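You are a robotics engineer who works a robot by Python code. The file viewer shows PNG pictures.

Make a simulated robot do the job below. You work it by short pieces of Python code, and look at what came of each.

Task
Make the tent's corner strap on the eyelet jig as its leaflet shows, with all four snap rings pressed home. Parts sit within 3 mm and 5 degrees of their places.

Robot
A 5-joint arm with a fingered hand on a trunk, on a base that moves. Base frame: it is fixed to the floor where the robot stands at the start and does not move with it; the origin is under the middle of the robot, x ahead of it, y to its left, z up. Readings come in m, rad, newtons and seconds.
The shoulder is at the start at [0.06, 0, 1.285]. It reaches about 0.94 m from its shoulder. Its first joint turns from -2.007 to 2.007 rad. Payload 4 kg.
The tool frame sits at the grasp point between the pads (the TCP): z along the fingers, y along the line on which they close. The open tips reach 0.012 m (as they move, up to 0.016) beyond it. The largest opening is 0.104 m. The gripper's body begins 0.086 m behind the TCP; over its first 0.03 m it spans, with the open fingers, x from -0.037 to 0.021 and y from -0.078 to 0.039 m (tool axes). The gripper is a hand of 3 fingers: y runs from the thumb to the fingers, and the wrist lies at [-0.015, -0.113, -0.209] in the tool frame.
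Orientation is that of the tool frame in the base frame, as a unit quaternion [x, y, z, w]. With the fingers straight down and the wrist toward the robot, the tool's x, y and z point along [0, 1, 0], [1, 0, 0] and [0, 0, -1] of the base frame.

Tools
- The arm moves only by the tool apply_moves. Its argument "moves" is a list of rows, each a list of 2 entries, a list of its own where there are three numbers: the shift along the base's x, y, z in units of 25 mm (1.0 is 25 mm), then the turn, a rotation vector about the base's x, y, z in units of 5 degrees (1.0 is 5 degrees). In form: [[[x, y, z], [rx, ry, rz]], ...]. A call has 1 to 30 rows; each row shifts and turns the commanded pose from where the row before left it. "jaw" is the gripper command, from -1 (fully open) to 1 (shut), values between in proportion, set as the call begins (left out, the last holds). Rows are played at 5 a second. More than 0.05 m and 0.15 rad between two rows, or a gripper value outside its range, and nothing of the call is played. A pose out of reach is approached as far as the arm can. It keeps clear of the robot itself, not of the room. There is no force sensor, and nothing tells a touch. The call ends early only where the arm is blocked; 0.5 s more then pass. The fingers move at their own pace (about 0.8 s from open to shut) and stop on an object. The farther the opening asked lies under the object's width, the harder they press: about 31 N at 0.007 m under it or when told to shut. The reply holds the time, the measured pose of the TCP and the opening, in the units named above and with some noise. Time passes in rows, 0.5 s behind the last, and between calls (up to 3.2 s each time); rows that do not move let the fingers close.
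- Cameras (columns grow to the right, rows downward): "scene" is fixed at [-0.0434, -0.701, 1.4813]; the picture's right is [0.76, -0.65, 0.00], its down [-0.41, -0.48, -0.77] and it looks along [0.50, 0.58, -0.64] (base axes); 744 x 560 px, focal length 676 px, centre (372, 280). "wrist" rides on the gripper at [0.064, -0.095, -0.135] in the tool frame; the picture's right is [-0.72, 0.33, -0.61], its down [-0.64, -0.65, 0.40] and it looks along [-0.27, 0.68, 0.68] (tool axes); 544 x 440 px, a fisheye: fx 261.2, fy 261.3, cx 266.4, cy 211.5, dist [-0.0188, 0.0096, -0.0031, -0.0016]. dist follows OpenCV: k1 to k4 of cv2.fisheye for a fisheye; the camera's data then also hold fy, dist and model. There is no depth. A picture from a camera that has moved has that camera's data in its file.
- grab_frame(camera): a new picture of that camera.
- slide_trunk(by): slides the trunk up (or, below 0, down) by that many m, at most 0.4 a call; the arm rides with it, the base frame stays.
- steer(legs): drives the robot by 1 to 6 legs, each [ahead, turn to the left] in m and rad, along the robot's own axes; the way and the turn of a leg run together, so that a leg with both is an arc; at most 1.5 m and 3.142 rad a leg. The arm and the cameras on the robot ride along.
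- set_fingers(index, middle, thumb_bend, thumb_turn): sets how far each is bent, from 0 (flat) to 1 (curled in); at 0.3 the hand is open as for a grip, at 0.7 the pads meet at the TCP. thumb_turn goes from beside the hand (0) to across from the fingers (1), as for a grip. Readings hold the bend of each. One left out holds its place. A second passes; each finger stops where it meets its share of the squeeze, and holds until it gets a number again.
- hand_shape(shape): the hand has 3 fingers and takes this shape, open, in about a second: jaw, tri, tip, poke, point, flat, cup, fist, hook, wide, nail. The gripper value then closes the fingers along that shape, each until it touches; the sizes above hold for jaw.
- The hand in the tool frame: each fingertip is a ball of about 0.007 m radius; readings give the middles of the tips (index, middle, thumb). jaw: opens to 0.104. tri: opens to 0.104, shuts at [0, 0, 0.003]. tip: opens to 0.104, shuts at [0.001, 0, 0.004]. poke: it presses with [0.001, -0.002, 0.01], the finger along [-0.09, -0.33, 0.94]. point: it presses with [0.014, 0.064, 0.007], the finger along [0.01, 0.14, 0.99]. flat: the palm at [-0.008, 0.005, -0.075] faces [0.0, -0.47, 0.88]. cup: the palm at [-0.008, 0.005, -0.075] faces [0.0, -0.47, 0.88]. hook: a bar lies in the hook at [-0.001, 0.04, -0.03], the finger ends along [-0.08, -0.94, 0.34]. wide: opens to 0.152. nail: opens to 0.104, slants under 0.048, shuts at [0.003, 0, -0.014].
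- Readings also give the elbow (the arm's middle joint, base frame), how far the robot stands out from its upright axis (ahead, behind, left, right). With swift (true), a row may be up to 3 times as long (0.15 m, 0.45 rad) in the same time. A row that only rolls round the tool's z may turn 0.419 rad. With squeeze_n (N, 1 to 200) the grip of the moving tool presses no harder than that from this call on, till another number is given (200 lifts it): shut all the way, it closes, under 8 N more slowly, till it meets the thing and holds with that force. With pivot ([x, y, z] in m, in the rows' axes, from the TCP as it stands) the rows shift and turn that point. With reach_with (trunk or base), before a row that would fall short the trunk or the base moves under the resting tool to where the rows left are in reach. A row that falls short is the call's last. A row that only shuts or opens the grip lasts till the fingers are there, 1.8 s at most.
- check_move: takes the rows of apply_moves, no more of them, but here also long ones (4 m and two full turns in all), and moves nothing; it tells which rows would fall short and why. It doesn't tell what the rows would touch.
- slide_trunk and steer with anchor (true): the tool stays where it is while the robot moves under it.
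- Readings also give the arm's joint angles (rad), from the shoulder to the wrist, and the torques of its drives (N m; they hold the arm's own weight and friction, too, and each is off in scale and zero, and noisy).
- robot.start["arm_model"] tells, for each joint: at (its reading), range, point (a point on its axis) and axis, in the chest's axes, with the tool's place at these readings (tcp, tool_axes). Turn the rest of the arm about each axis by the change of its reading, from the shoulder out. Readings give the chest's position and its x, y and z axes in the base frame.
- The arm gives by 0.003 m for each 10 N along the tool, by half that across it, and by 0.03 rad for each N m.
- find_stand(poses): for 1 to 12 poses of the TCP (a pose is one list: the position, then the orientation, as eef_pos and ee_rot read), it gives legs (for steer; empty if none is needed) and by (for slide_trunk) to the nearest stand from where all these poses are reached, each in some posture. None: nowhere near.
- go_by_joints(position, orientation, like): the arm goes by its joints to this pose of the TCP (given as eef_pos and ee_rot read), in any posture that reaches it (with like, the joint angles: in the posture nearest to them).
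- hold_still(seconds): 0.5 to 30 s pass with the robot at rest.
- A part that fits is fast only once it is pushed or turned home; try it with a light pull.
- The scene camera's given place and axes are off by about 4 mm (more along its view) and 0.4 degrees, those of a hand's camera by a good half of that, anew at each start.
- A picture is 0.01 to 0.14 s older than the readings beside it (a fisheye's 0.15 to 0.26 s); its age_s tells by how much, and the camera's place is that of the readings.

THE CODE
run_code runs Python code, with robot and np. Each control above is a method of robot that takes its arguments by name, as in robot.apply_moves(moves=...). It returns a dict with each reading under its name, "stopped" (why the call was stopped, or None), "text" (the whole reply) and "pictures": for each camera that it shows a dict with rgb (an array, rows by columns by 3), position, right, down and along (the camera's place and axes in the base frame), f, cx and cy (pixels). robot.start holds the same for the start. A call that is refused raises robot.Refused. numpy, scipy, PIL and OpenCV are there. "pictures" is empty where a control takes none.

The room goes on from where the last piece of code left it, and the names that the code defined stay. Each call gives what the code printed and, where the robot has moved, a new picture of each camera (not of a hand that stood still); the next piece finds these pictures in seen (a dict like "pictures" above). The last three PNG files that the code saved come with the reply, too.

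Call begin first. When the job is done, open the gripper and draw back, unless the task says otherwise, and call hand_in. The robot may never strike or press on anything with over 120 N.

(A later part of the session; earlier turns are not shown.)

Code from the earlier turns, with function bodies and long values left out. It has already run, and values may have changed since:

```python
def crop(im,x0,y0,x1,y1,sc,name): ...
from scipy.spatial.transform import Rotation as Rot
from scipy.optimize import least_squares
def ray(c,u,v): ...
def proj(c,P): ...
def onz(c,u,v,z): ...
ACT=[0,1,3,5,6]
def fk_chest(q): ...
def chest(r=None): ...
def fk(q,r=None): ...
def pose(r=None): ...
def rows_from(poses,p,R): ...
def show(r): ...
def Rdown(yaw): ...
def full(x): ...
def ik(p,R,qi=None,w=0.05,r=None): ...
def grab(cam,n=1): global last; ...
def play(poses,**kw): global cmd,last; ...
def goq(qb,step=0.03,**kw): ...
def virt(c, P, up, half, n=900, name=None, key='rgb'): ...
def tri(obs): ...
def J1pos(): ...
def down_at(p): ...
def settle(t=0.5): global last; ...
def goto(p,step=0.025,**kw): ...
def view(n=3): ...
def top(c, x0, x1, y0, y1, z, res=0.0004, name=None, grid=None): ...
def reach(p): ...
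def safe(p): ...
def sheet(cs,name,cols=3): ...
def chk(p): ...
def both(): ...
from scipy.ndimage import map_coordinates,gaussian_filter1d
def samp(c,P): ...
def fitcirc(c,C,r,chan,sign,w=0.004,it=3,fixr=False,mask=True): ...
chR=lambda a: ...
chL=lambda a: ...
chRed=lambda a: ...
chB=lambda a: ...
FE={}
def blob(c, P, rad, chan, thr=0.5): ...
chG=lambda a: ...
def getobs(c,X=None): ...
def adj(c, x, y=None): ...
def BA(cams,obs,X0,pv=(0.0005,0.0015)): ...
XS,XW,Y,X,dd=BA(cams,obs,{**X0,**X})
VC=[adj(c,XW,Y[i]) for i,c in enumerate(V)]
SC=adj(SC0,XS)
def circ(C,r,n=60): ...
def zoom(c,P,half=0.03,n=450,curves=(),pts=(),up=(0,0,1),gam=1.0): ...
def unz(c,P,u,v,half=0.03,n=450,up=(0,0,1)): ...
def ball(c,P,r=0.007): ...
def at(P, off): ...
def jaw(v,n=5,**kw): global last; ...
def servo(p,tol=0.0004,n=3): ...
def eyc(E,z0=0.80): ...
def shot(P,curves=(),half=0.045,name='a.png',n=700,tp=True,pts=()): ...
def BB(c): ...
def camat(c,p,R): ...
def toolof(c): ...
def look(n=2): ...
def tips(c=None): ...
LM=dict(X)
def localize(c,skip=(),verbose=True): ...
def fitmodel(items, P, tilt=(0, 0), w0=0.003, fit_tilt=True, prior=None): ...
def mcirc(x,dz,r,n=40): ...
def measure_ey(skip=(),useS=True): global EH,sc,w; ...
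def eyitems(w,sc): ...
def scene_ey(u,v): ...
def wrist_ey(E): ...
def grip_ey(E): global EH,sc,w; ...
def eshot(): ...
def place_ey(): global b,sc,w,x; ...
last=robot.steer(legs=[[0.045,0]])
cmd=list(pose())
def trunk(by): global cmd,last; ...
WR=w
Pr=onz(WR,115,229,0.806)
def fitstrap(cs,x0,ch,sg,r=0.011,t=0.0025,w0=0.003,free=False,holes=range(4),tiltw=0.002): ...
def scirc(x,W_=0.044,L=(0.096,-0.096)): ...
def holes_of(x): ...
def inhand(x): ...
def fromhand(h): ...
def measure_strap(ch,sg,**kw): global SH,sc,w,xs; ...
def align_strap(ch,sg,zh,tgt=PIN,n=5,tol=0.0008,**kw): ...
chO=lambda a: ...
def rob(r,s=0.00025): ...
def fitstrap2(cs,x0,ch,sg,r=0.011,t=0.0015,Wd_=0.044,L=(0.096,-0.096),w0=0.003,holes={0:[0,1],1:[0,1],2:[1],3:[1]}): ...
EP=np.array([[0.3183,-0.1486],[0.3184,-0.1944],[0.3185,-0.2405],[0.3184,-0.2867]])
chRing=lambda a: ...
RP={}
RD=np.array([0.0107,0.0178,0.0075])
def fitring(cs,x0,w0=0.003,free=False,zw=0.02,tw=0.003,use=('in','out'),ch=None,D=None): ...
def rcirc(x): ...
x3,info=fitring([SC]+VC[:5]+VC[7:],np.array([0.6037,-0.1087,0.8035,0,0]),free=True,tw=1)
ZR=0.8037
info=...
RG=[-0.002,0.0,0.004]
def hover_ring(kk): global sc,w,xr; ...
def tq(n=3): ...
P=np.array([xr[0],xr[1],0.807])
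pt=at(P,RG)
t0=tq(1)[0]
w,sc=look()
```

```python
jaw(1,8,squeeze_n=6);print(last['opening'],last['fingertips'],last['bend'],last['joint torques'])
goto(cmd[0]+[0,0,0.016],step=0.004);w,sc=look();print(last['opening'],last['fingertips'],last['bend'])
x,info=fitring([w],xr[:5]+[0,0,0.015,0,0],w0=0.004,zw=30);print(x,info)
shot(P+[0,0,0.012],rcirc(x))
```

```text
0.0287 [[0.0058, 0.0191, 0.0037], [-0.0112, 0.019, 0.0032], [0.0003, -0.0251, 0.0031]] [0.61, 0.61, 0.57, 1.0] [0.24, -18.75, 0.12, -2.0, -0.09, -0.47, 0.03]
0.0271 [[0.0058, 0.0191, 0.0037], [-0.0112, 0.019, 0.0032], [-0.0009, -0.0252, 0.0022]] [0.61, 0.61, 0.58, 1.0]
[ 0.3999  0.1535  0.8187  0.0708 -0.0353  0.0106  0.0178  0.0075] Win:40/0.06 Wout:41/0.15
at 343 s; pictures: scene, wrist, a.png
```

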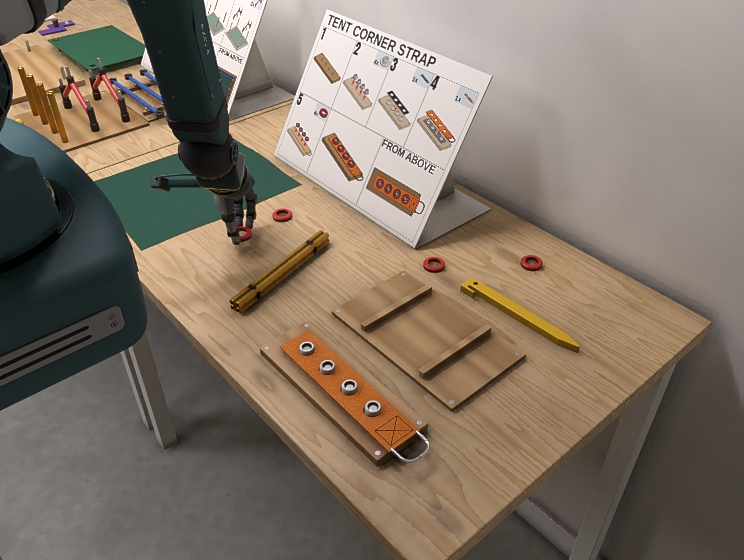

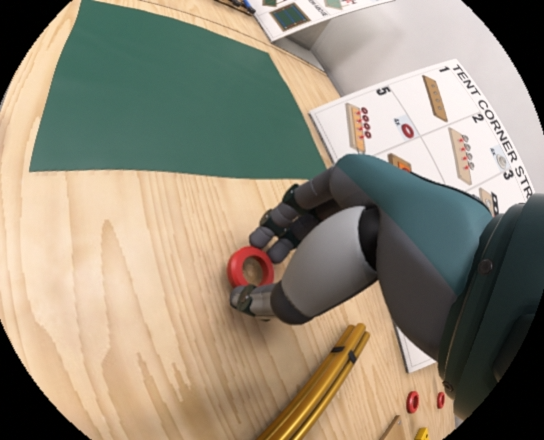

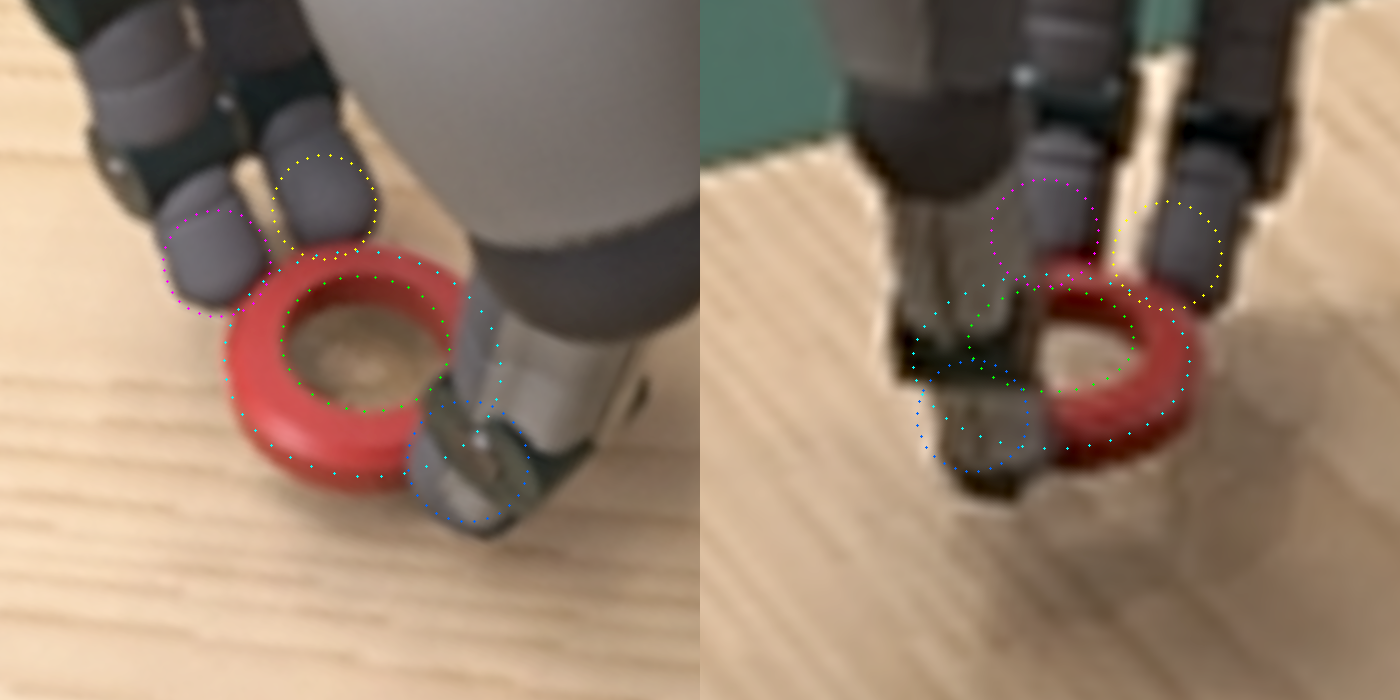

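```python
settle(2);w,sc=look();print(last['opening'],last['fingertips'],last['bend'])
x2,info=fitring([w],x,w0=0.002,zw=30);print(x2,info,(x2-x)[:3]*1000)
p,R=toolof(w);RH=R.T@(x2[:3]-p);print(RH)
```

```text
0.0279 [[0.0058, 0.0191, 0.0037], [-0.0112, 0.019, 0.0032], [-0.0002, -0.0256, 0.0027]] [0.61, 0.61, 0.57, 1.0]
[ 0.3999  0.1539  0.8187  0.0727 -0.0271  0.0107  0.0177  0.0075] Win:39/0.09 Wout:40/0.09 [ 0.0004  0.4425 -0.    ]
[-0.0025 -0.0015  0.0083]
at 346 s; pictures: scene, wrist
```

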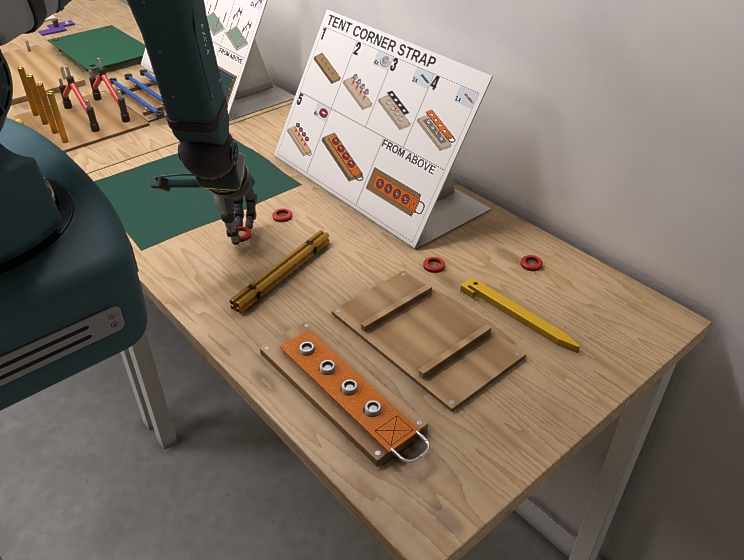

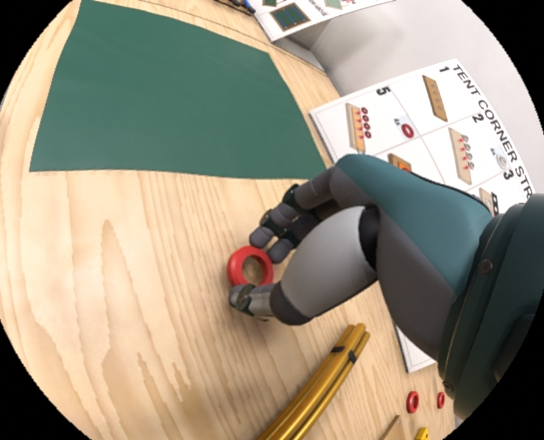

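```python
k=3
def measure_ring(hint=None,w0=0.003,half=0.04):
    global w,sc,xr,RH
    w,sc=look();w=localize(w);p,R=toolof(w)
    xr,info=fitring([w,sc],np.r_[p+R@RH,0,0] if hint is None else hint,w0=w0);RH=R.T@(xr[:3]-p)
    print('ring',xr,info,'\n   err',(xr[:2]-EP[k])*1000,'z',xr[2].round(4),'hand',RH,last['opening'],'tq',np.array(last['joint torques'])[ACT],'cmd z',cmd[0][2].round(4))
    shot([*EP[k],0.832],rcirc(xr)+[circ([*EP[k],0.8293],0.007,30)],half=half,tp=False)
goto(cmd[0]*[1,1,0]+[0,0,0.862],step=0.008);goto(at([*EP[k],0.853],RH),step=0.015);goto(at([*EP[k],0.840],RH),step=0.005)
measure_ring()
```

```text
loc ['s0', 's4'] d [ 1.3191 -1.2314  0.5875  0.344  -0.3763 -2.6771] res [0.06 0.13]
ring [ 0.3187 -0.2886  0.8432  0.0789  0.0037  0.0107  0.0179  0.0075] Win:31/0.46 Wout:26/0.52 Sin:37/0.32 Sout:18/0.71 
   err [ 0.3064 -1.8734] z 0.8432 hand [-0.0034 -0.0024  0.0057] 0.0 tq [  0.27 -14.56   1.99  -0.75   0.05] cmd z 0.8483
at 355 s; pictures: scene, wrist, a.png
```

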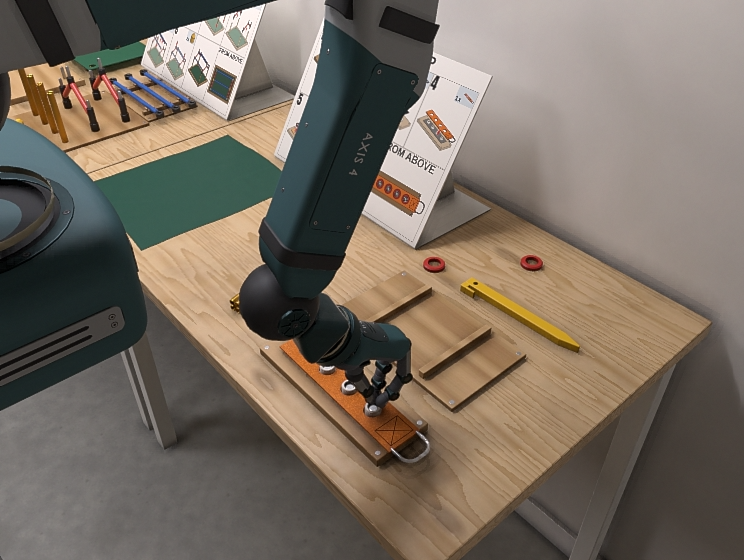

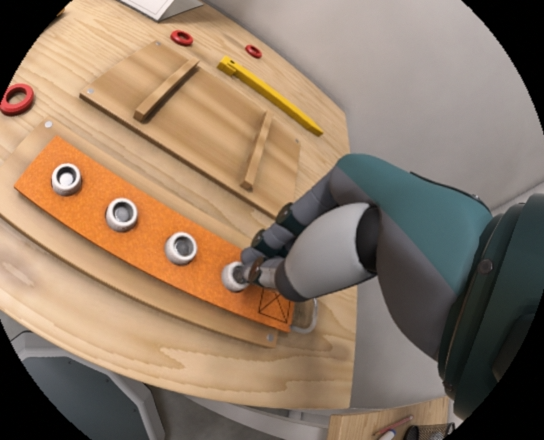

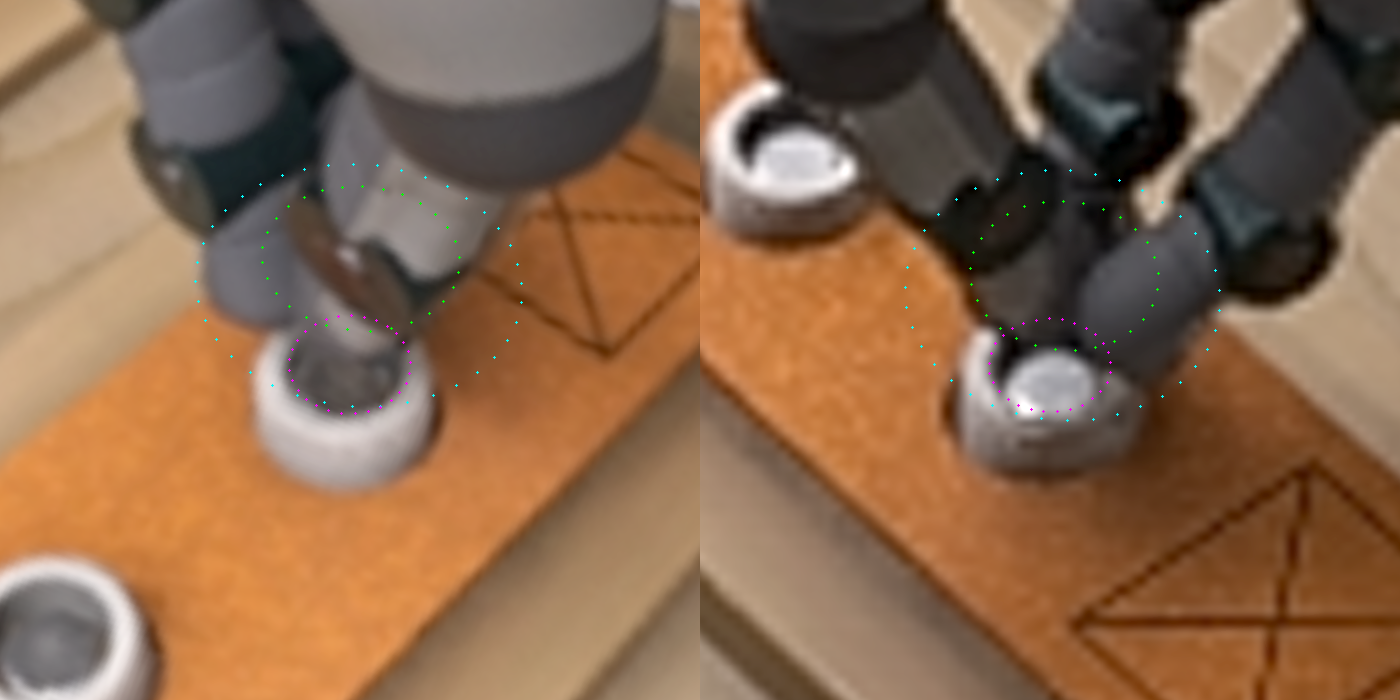

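```python
Pd=onz(w,17,99,0.805);print(Pd)
goto(cmd[0]+[0,0,0.035]);goto([0.40,-0.20,0.885])
last=robot.hand_shape(shape='nail');print(last['text'])
for j in(0.0,0.15,0.3,0.45):
    jaw(j,6);settle();print(j,last['opening'],last['fingertips'],last['bend'])
jaw(0.3,6);w,sc=look();w=localize(w)
xd,info=fitring([w,sc],np.r_[Pd[:2],ZR,0,0],w0=0.005,tw=1);print(xd,info)
shot(cmd[0],half=0.045);sheet([zoom(c,xd[:3],0.06,500,curves=rcirc(xd)) for c in(w,sc)],'b.png',2)
```

```text
[ 0.3609 -0.047   0.805 ]
clock: 358.0
eef_pos: [0.4028, -0.2029, 0.888]
ee_rot: [0.694, 0.72, 0.0, 0.0]
opening: 0.0936
shape: nail
bend: [0.33, 0.93, 0.32, 0.98]
fingertips: [[0.0004, 0.0553, 0.0036], [-0.0079, -0.0049, -0.0455], [0.0007, -0.0559, 0.0023]]
joint angles: [-0.037, 1.068, 0.0, 2.239, 0.0, -0.812, -0.003]
joint torques: [0.04, -15.91, 0.28, 0.33, -0.1, -0.74, 0.1]
elbow: [0.3122, -0.222, 1.4525]
trunk travel left (down, up): [-0.836, 0.154]
robot x, y, heading: [-0.0623, -0.2327, -0.006]
stands out: [0.529, 0.286, 0.326, 0.326]
chest position: [-0.0636, -0.2308, 1.3218]
chest axes: [[1.0, -0.0039, 0.0], [0.0039, 1.0, -0.0001], [0.0, 0.0001, 1.0]]
0.0 0.0514 [[-0.0002, 0.0331, -0.0106], [-0.0099, -0.0041, -0.0472], [-0.0005, -0.0347, -0.0119]] [0.57, 0.93, 0.38, 1.0]
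0.15 0.0437 [[0.001, 0.0289, -0.0137], [-0.0099, -0.0041, -0.0472], [0.0014, -0.0298, -0.0154]] [0.62, 0.93, 0.4, 1.0]
0.3 0.0369 [[0.0016, 0.0257, -0.015], [-0.0099, -0.0041, -0.0472], [0.0006, -0.0259, -0.0153]] [0.66, 0.93, 0.46, 1.0]
0.45 0.0295 [[0.0014, 0.0222, -0.0136], [-0.0099, -0.0041, -0.0472], [0.0026, -0.0229, -0.015]] [0.7, 0.93, 0.5, 1.0]
loc ['s0', 's1', 's3', 's4'] d [ 2.8464 -2.3792  1.8747  0.0335 -0.1421 -2.5166] res [0.06 0.   0.07 0.17]
[ 0.361  -0.0448  0.8049  0.      0.      0.0102  0.018   0.0075] Win:70/0.70 Wout:72/0.29 Sin:43/0.36 Sout:56/0.28
at 370 s; pictures: scene, wrist, a.png, b.png
```

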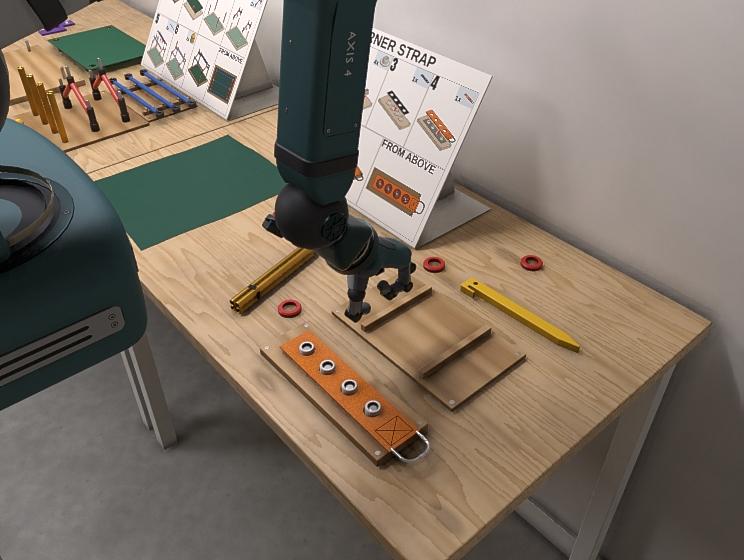

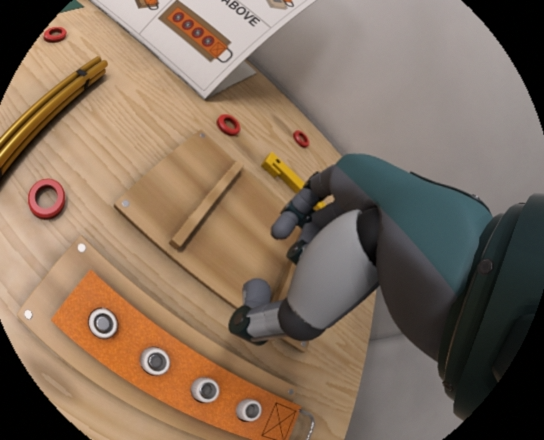

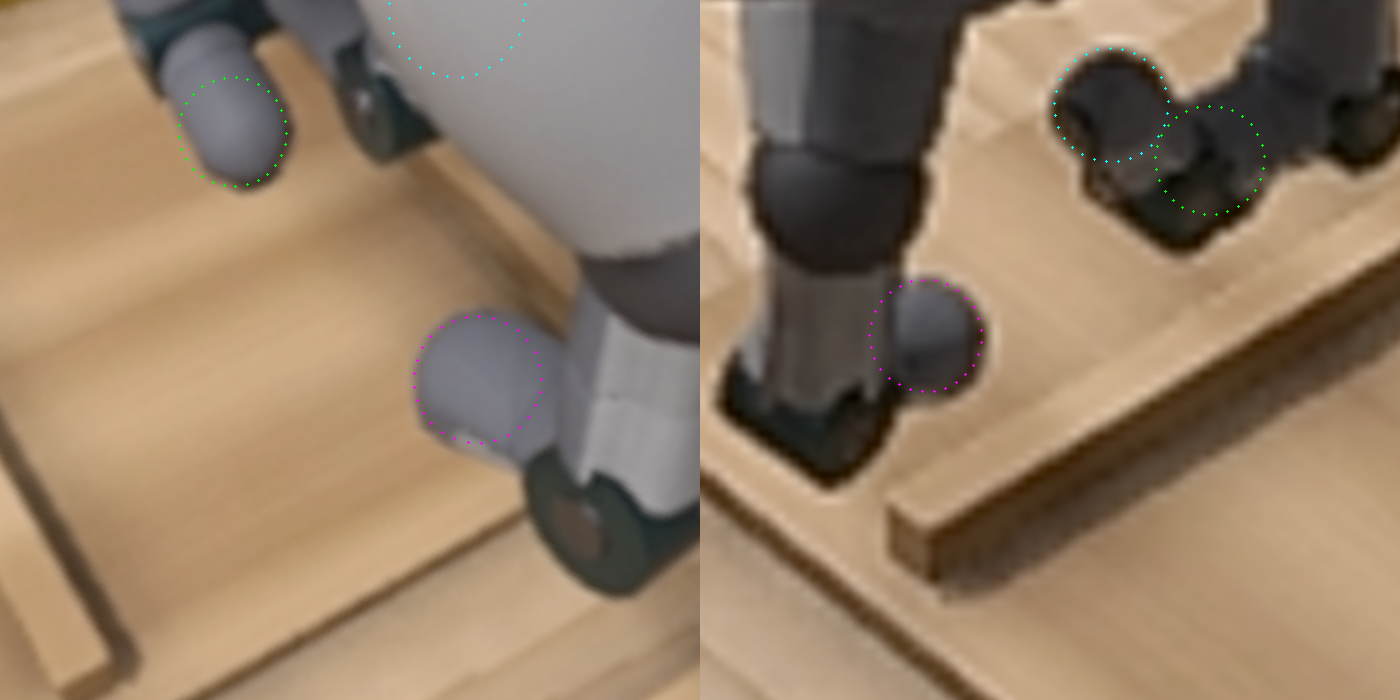

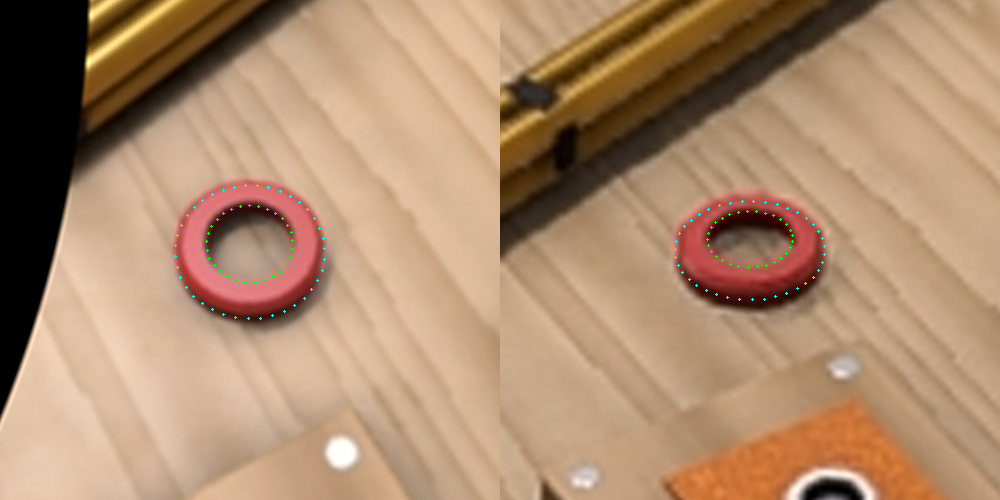

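```python
def resync():
    p,R=toolof(w);d=p-cmd[0];cmd[0]=cmd[0]+d;print('resync',d*1000)
resync()
NG=[0.001,-0.0005,-0.015]
def hover_ring(x0,dz=0.02):
    global w,sc,xr
    P=np.array([x0[0],x0[1],0.807])
    goto(at(P+[0,0,0.075],NG));jaw(0.11,4);goto(at(P+[0,0,dz],NG),step=0.01)
    w,sc=look();xr,info=fitring([w],np.r_[P[:2],ZR,0,0],w0=0.004,zw=30,tw=1);print(xr,info,last['opening'],last['fingertips'])
    shot(P,rcirc(xr))
hover_ring(xd)
sheet([zoom(w,xr[:3],0.025,450),zoom(VC[2],x3[:3],0.025,450),zoom(WR,Pr,0.025,450)],'b.png',3)
```

```text
resync [ 2.8464 -2.3792  1.8747]
[ 0.3642 -0.0461  0.8037  0.     -0.      0.0109  0.018   0.0075] Win:53/0.11 Wout:49/0.12 0.0452 [[0.0014, 0.0303, -0.0142], [-0.0099, -0.0041, -0.0472], [0.0007, -0.0308, -0.0136]]
at 376 s; pictures: scene, wrist, a.png, b.png
```

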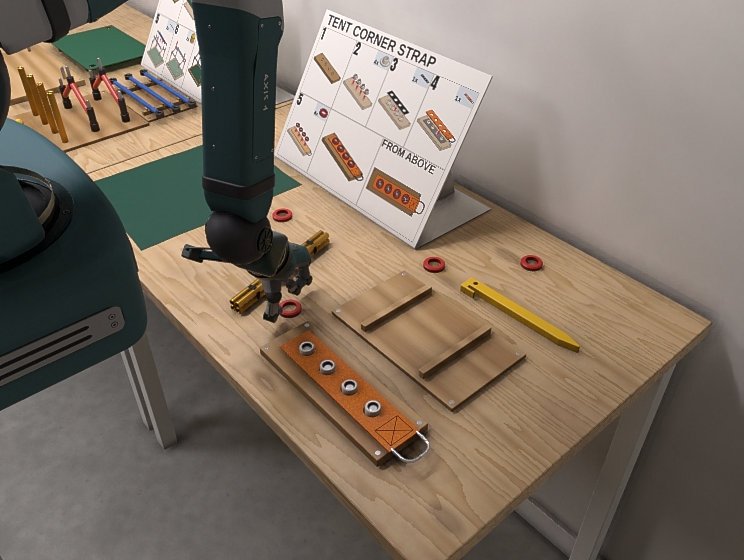

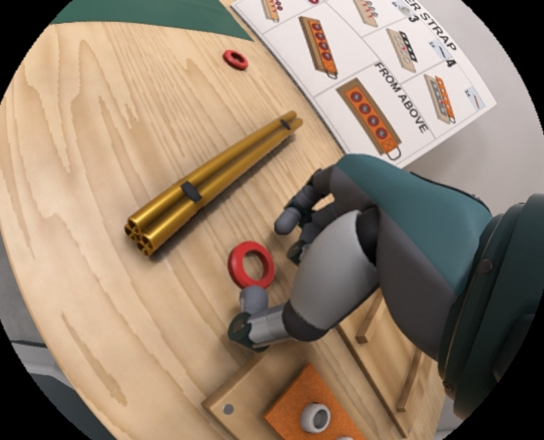

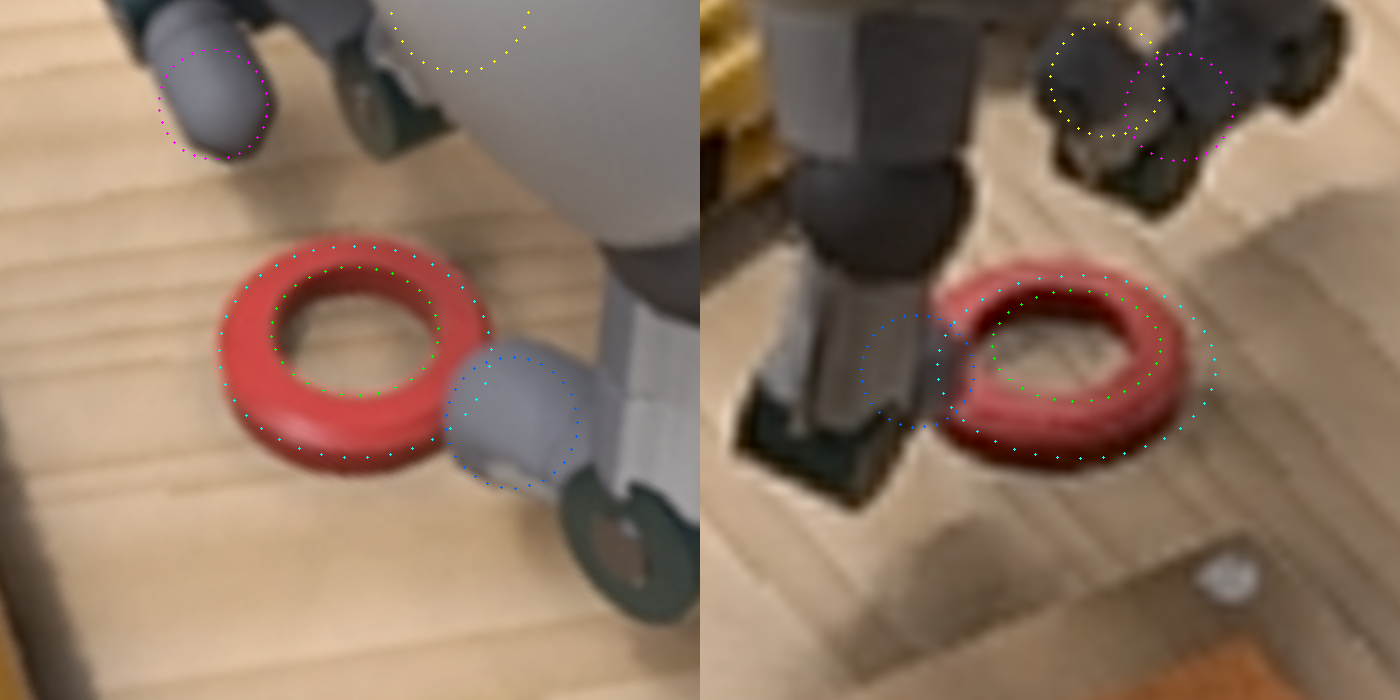

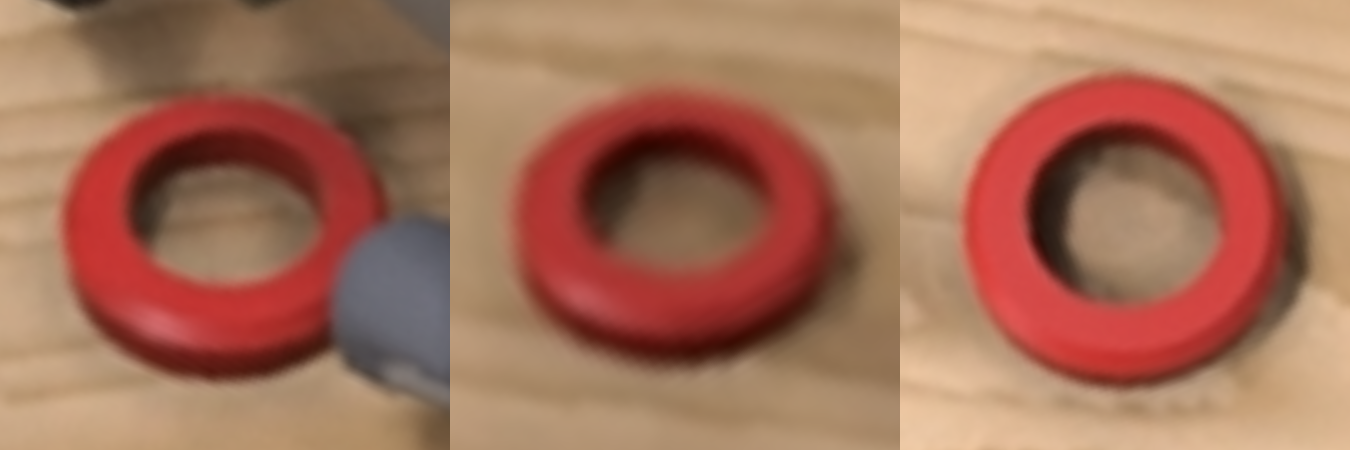

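```python
show(last);print(cmd[0],np.array(last['eef_pos'])-cmd[0],Rot.from_matrix(pose()[1]@cmd[1].T).as_rotvec())
print(toolof(w['raw'])[0]-cmd[0],fk(np.array(last['joint angles']))[0]-cmd[0])
wl=localize(w)
```

```text
t 376.2 stop None pos [0.3598, -0.0449, 0.812] rot [0.538, 0.843, 0.0, -0.002] open 0.0452 q [-0.442, 1.304, 0.0, 2.058, 0.0, -0.866, 0.005] tq [-0.12, -16.53, 0.54, 0.62, -0.06, -0.72, 0.07] chest [-0.0635, -0.2306, 1.3218]
[ 0.3619 -0.0455  0.812 ] [-0.0021  0.0006  0.    ] [0.0022 0.0034 0.0018]
[-0.003   0.0008  0.0008] [-0.0009  0.0022 -0.0002]
loc ['s3'] d [-1.5303  1.3109 -0.9751  0.248  -0.3863 -0.7818] res [0.04]
at 376 s; pictures: none, as the robot has not moved
```

```python
def touch_down(pt,z0,z1,thr=2.0):
    goto([pt[0],pt[1],cmd[0][2]]);goto([pt[0],pt[1],z0],step=0.004);t0=tq(2)[0];rr=np.linalg.norm(np.array(pt[:2])-J1pos()[:2])
    for z in np.arange(z0-0.001,z1-1e-6,-0.001):
        goto([pt[0],pt[1],z]);t,zz=tq(2);F=(t[1]-t0[1])/rr;print('%.4f F %.1f'%(z,F),t,'%.4f'%zz)
        if F>thr: return z
P=np.array([xr[0],xr[1],0.807]);pt=at(P,NG)
zc=touch_down(pt,0.801,0.789)
w,sc=look();x,info=fitring([w],xr,zw=30,tw=1);p,R=toolof(w);print(R.T@(x[:3]-p),info,last['fingertips']);shot(P,rcirc(x))
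```

```text
0.8000 F -0.0 [ -0.045 -16.72    0.605  -0.735   0.08 ] 0.7988
0.7990 F -0.0 [ -0.085 -16.7     0.765  -0.715   0.075] 0.7973
0.7980 F -0.0 [ -0.045 -16.71    0.51   -0.74    0.065] 0.7977
0.7970 F -0.0 [ -0.11  -16.72    0.715  -0.75    0.09 ] 0.7952
0.7960 F -0.3 [ -0.075 -16.825   0.655  -0.735   0.06 ] 0.7946
0.7950 F 0.9 [ -0.21  -16.32    0.515  -0.685   0.065] 0.7927
0.7940 F 2.7 [ -0.305 -15.58    0.83   -0.47    0.055] 0.7925
[ 0.002  -0.0001 -0.0097] Win:50/0.13 Wout:53/0.13 [[0.0014, 0.0303, -0.0142], [-0.0099, -0.0041, -0.0472], [0.0012, -0.0309, -0.0146]]
at 389 s; pictures: scene, wrist, a.png
```

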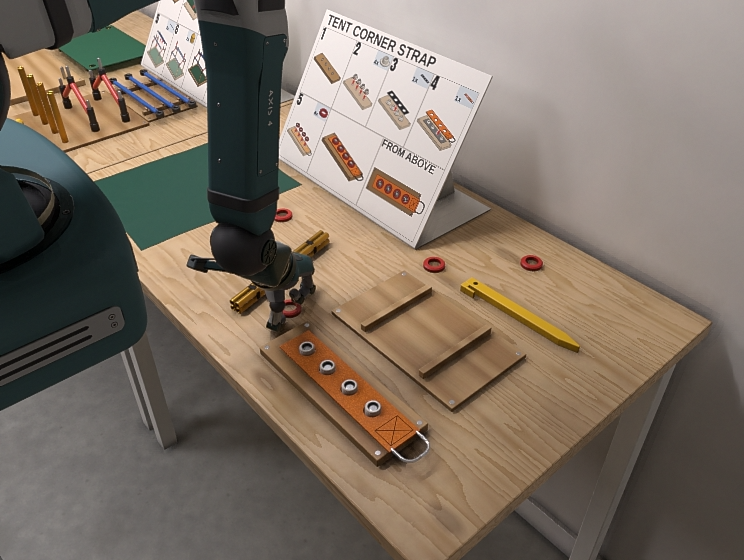

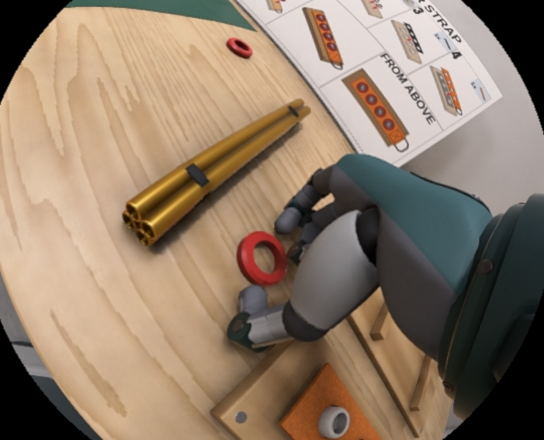

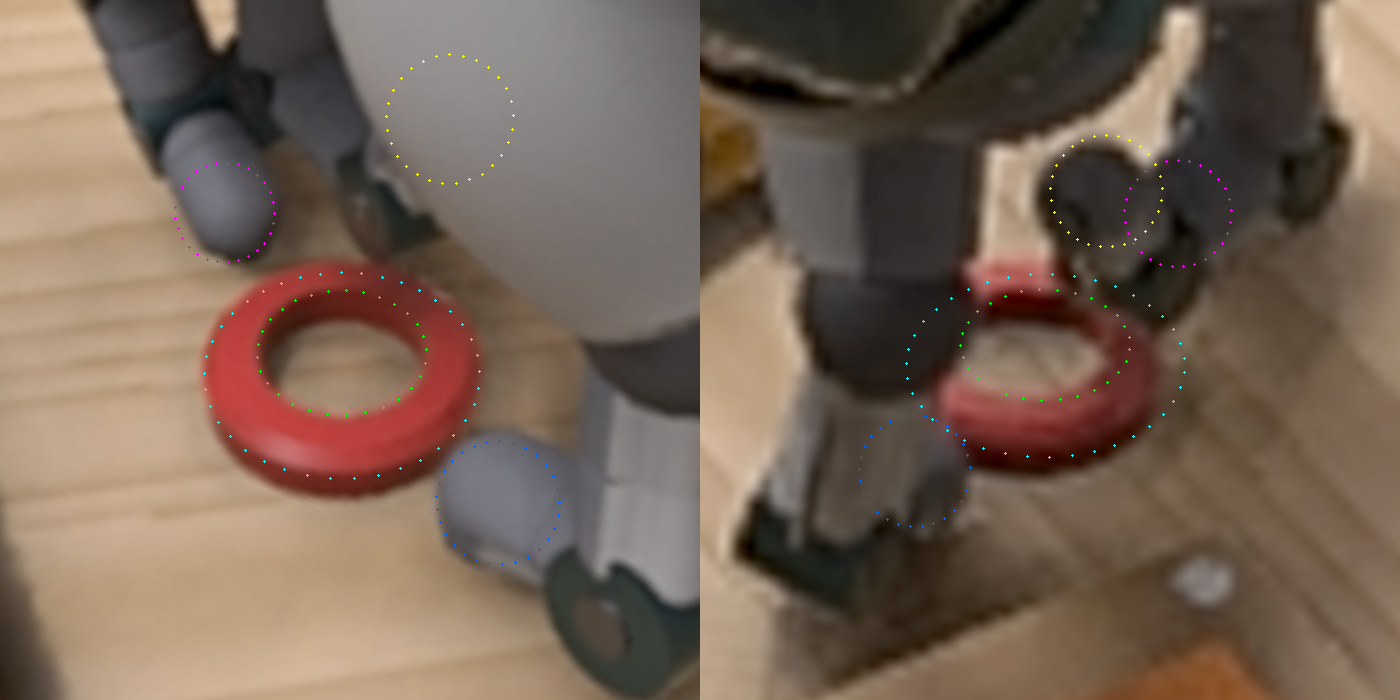

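```python
goto(cmd[0]+[0,0,-0.0007]);jaw(1,8,squeeze_n=5);print(last['opening'],last['fingertips'],last['bend'],last['joint torques'])
w,sc=look();shot(P,name='b.png',tp=False)
goto(cmd[0]+[0,0,0.014],step=0.005);w,sc=look();print(last['opening'],last['fingertips'],last['bend'])
x,info=fitring([w],xr[:5]+[0,0,0.013,0,0],w0=0.004,zw=30);print(x,info)
shot(P+[0,0,0.012],rcirc(x))
```

```text
0.0305 [[0.0014, 0.0203, -0.0143], [-0.0093, -0.0029, -0.0568], [0.0018, -0.025, -0.0157]] [0.71, 0.99, 0.5, 1.0] [-0.33, -15.71, 0.28, 0.52, -0.12, -0.49, 0.06]
0.0306 [[0.0018, 0.0222, -0.0142], [-0.0091, -0.0014, -0.0565], [0.0018, -0.025, -0.0157]] [0.71, 0.99, 0.5, 1.0]
[ 0.3655 -0.0446  0.8167  0.011  -0.01    0.0108  0.0179  0.0075] Win:51/0.12 Wout:49/0.12
at 394 s; pictures: scene, wrist, b.png, a.png
```

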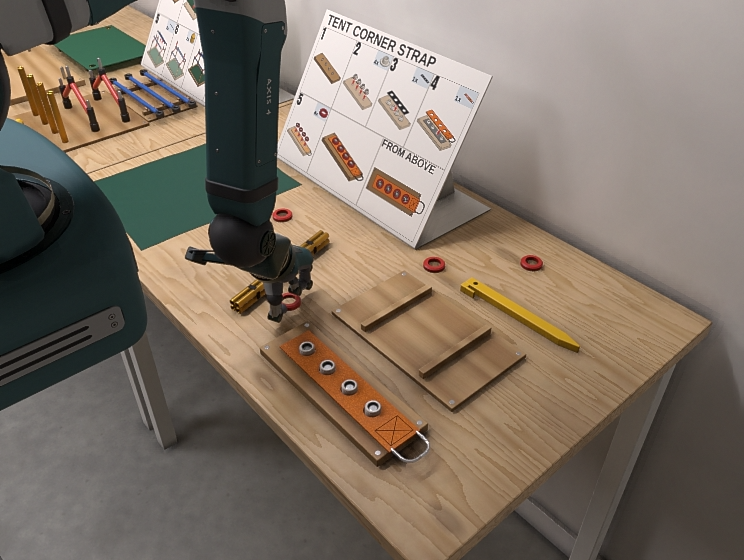

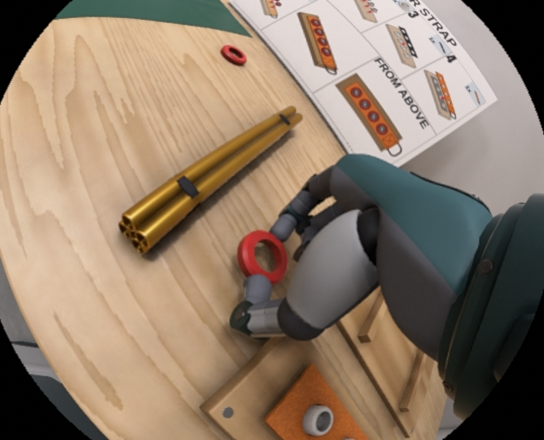

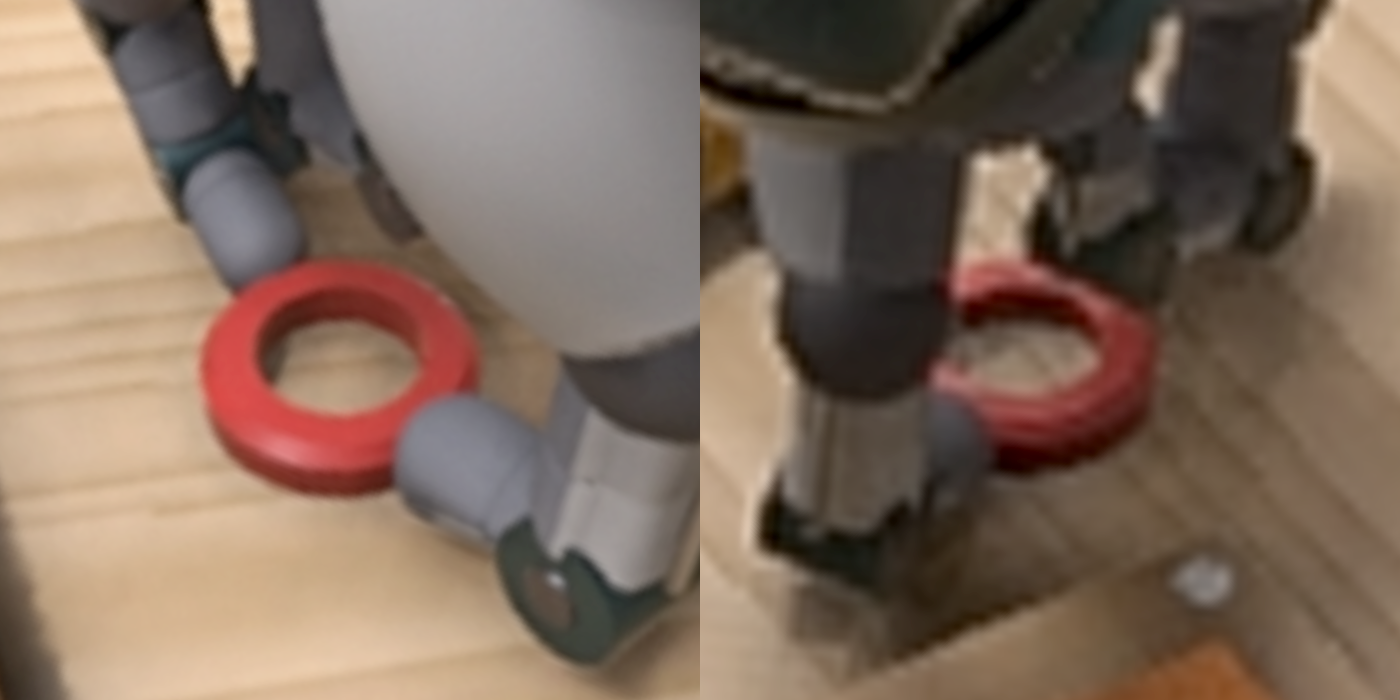

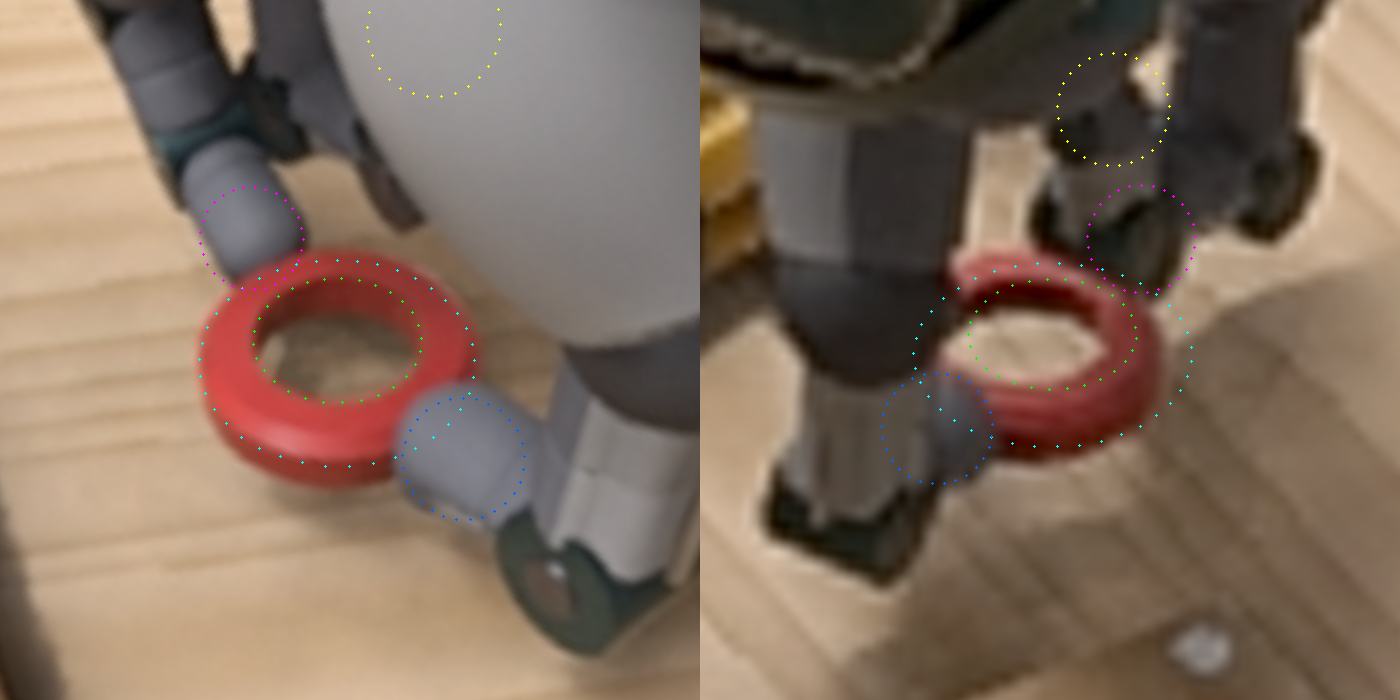

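```python
p,R=toolof(w);RH=R.T@(x[:3]-p);print(RH)
def check_hand():
    global w,sc
    w,sc=look(1);p,R=toolof(w);x,info=fitring([w],np.r_[p+R@RH,0,0],w0=0.003,zw=30);print('hand',R.T@(x[:3]-p)*1000,x[3:5],info,last['opening'],last['fingertips'][0],last['fingertips'][2]);return last['opening']>0.025
c0=cmd[0].copy()
for i in range(3):
    goto(c0+[0.01,0.008,0.008],step=0.01);goto(c0,step=0.01);settle(1);check_hand()
```

```text
[ 0.0018  0.0013 -0.0094]
hand [ 1.4633  1.0393 -9.401 ] [ 0.0087 -0.016 ] Win:51/0.11 Wout:48/0.13 0.0309 [0.0015, 0.0201, -0.0131] [0.0009, -0.0241, -0.0138]
hand [ 1.4645  1.0517 -9.401 ] [ 0.0096 -0.0173] Win:53/0.12 Wout:48/0.12 0.0309 [0.0015, 0.0201, -0.0131] [0.0009, -0.0241, -0.0138]
hand [ 1.4697  1.0249 -9.401 ] [ 0.009  -0.0178] Win:51/0.12 Wout:48/0.13 0.0309 [0.0015, 0.0201, -0.0131] [0.0009, -0.0241, -0.0138]
at 404 s; pictures: scene, wrist
```

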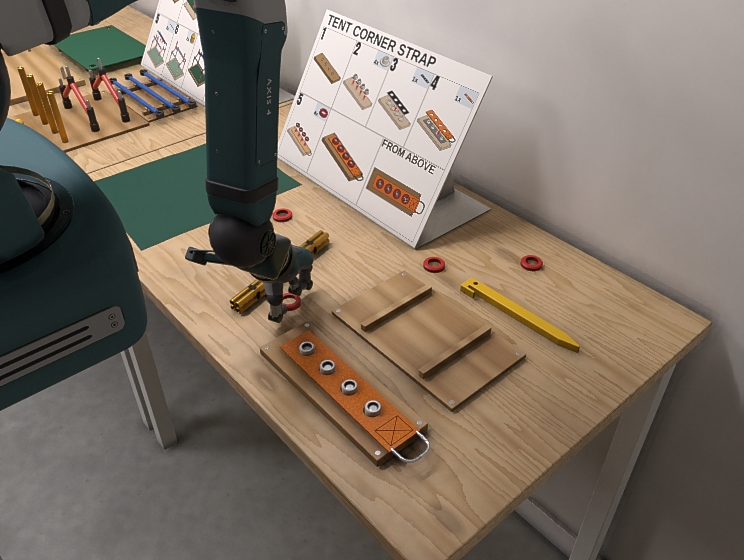

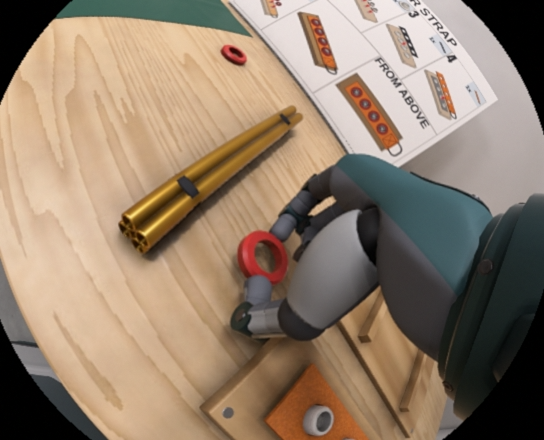

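```python
for i,z in enumerate([0.8296,0.8294,0.8293,0.8291]):
    FE['e%d'%i]=([*EP[i],z],0.0071,chL,1);LM['e%d'%i]=np.array([*EP[i],z])
def measure_ring(hint=None,w0=0.003,half=0.04,useS=True):
    global w,sc,xr,RH
    w,sc=look();w=localize(w,skip=['e%d'%k]);p,R=toolof(w)
    xr,info=fitring([w,sc] if useS else [w],np.r_[p+R@RH,0,0] if hint is None else hint,w0=w0,zw=0.02 if useS else 30);RH=R.T@(xr[:3]-p)
    print('ring',xr,info,'\n   err',(xr[:2]-EP[k])*1000,'z',xr[2].round(4),'hand',RH,last['opening'],'tq',np.array(last['joint torques'])[ACT],'cmd z',cmd[0][2].round(4))
    shot([*EP[k],0.832],rcirc(xr)+[circ([*EP[k],0.8293],0.007,30)],half=half,tp=False)
k=0
goto(cmd[0]*[1,1,0]+[0,0,0.84],step=0.006);goto(at([*EP[k],0.849],RH),step=0.008);goto(at([*EP[k],0.841],RH),step=0.004)
measure_ring()
```

```text
loc ['e2', 'e3', 's0', 's1', 's2', 's3', 's4'] d [-1.6324  1.3502 -0.6659  7.2713 -0.0563 -3.0015] res [0.03 0.04 0.06 0.36 0.25 0.13 0.1 ]
ring [ 0.3144 -0.1466  0.8424  0.0137 -0.0068  0.0107  0.0177  0.0075] Win:54/0.10 Wout:52/0.18 Sin:28/0.43 Sout:32/0.29 
   err [-3.9084  2.0091] z 0.8424 hand [ 0.0029 -0.0008 -0.0115] 0.0305 tq [  0.1  -14.86   2.44  -0.74   0.07] cmd z 0.8316
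at 411 s; pictures: scene, wrist, a.png
```

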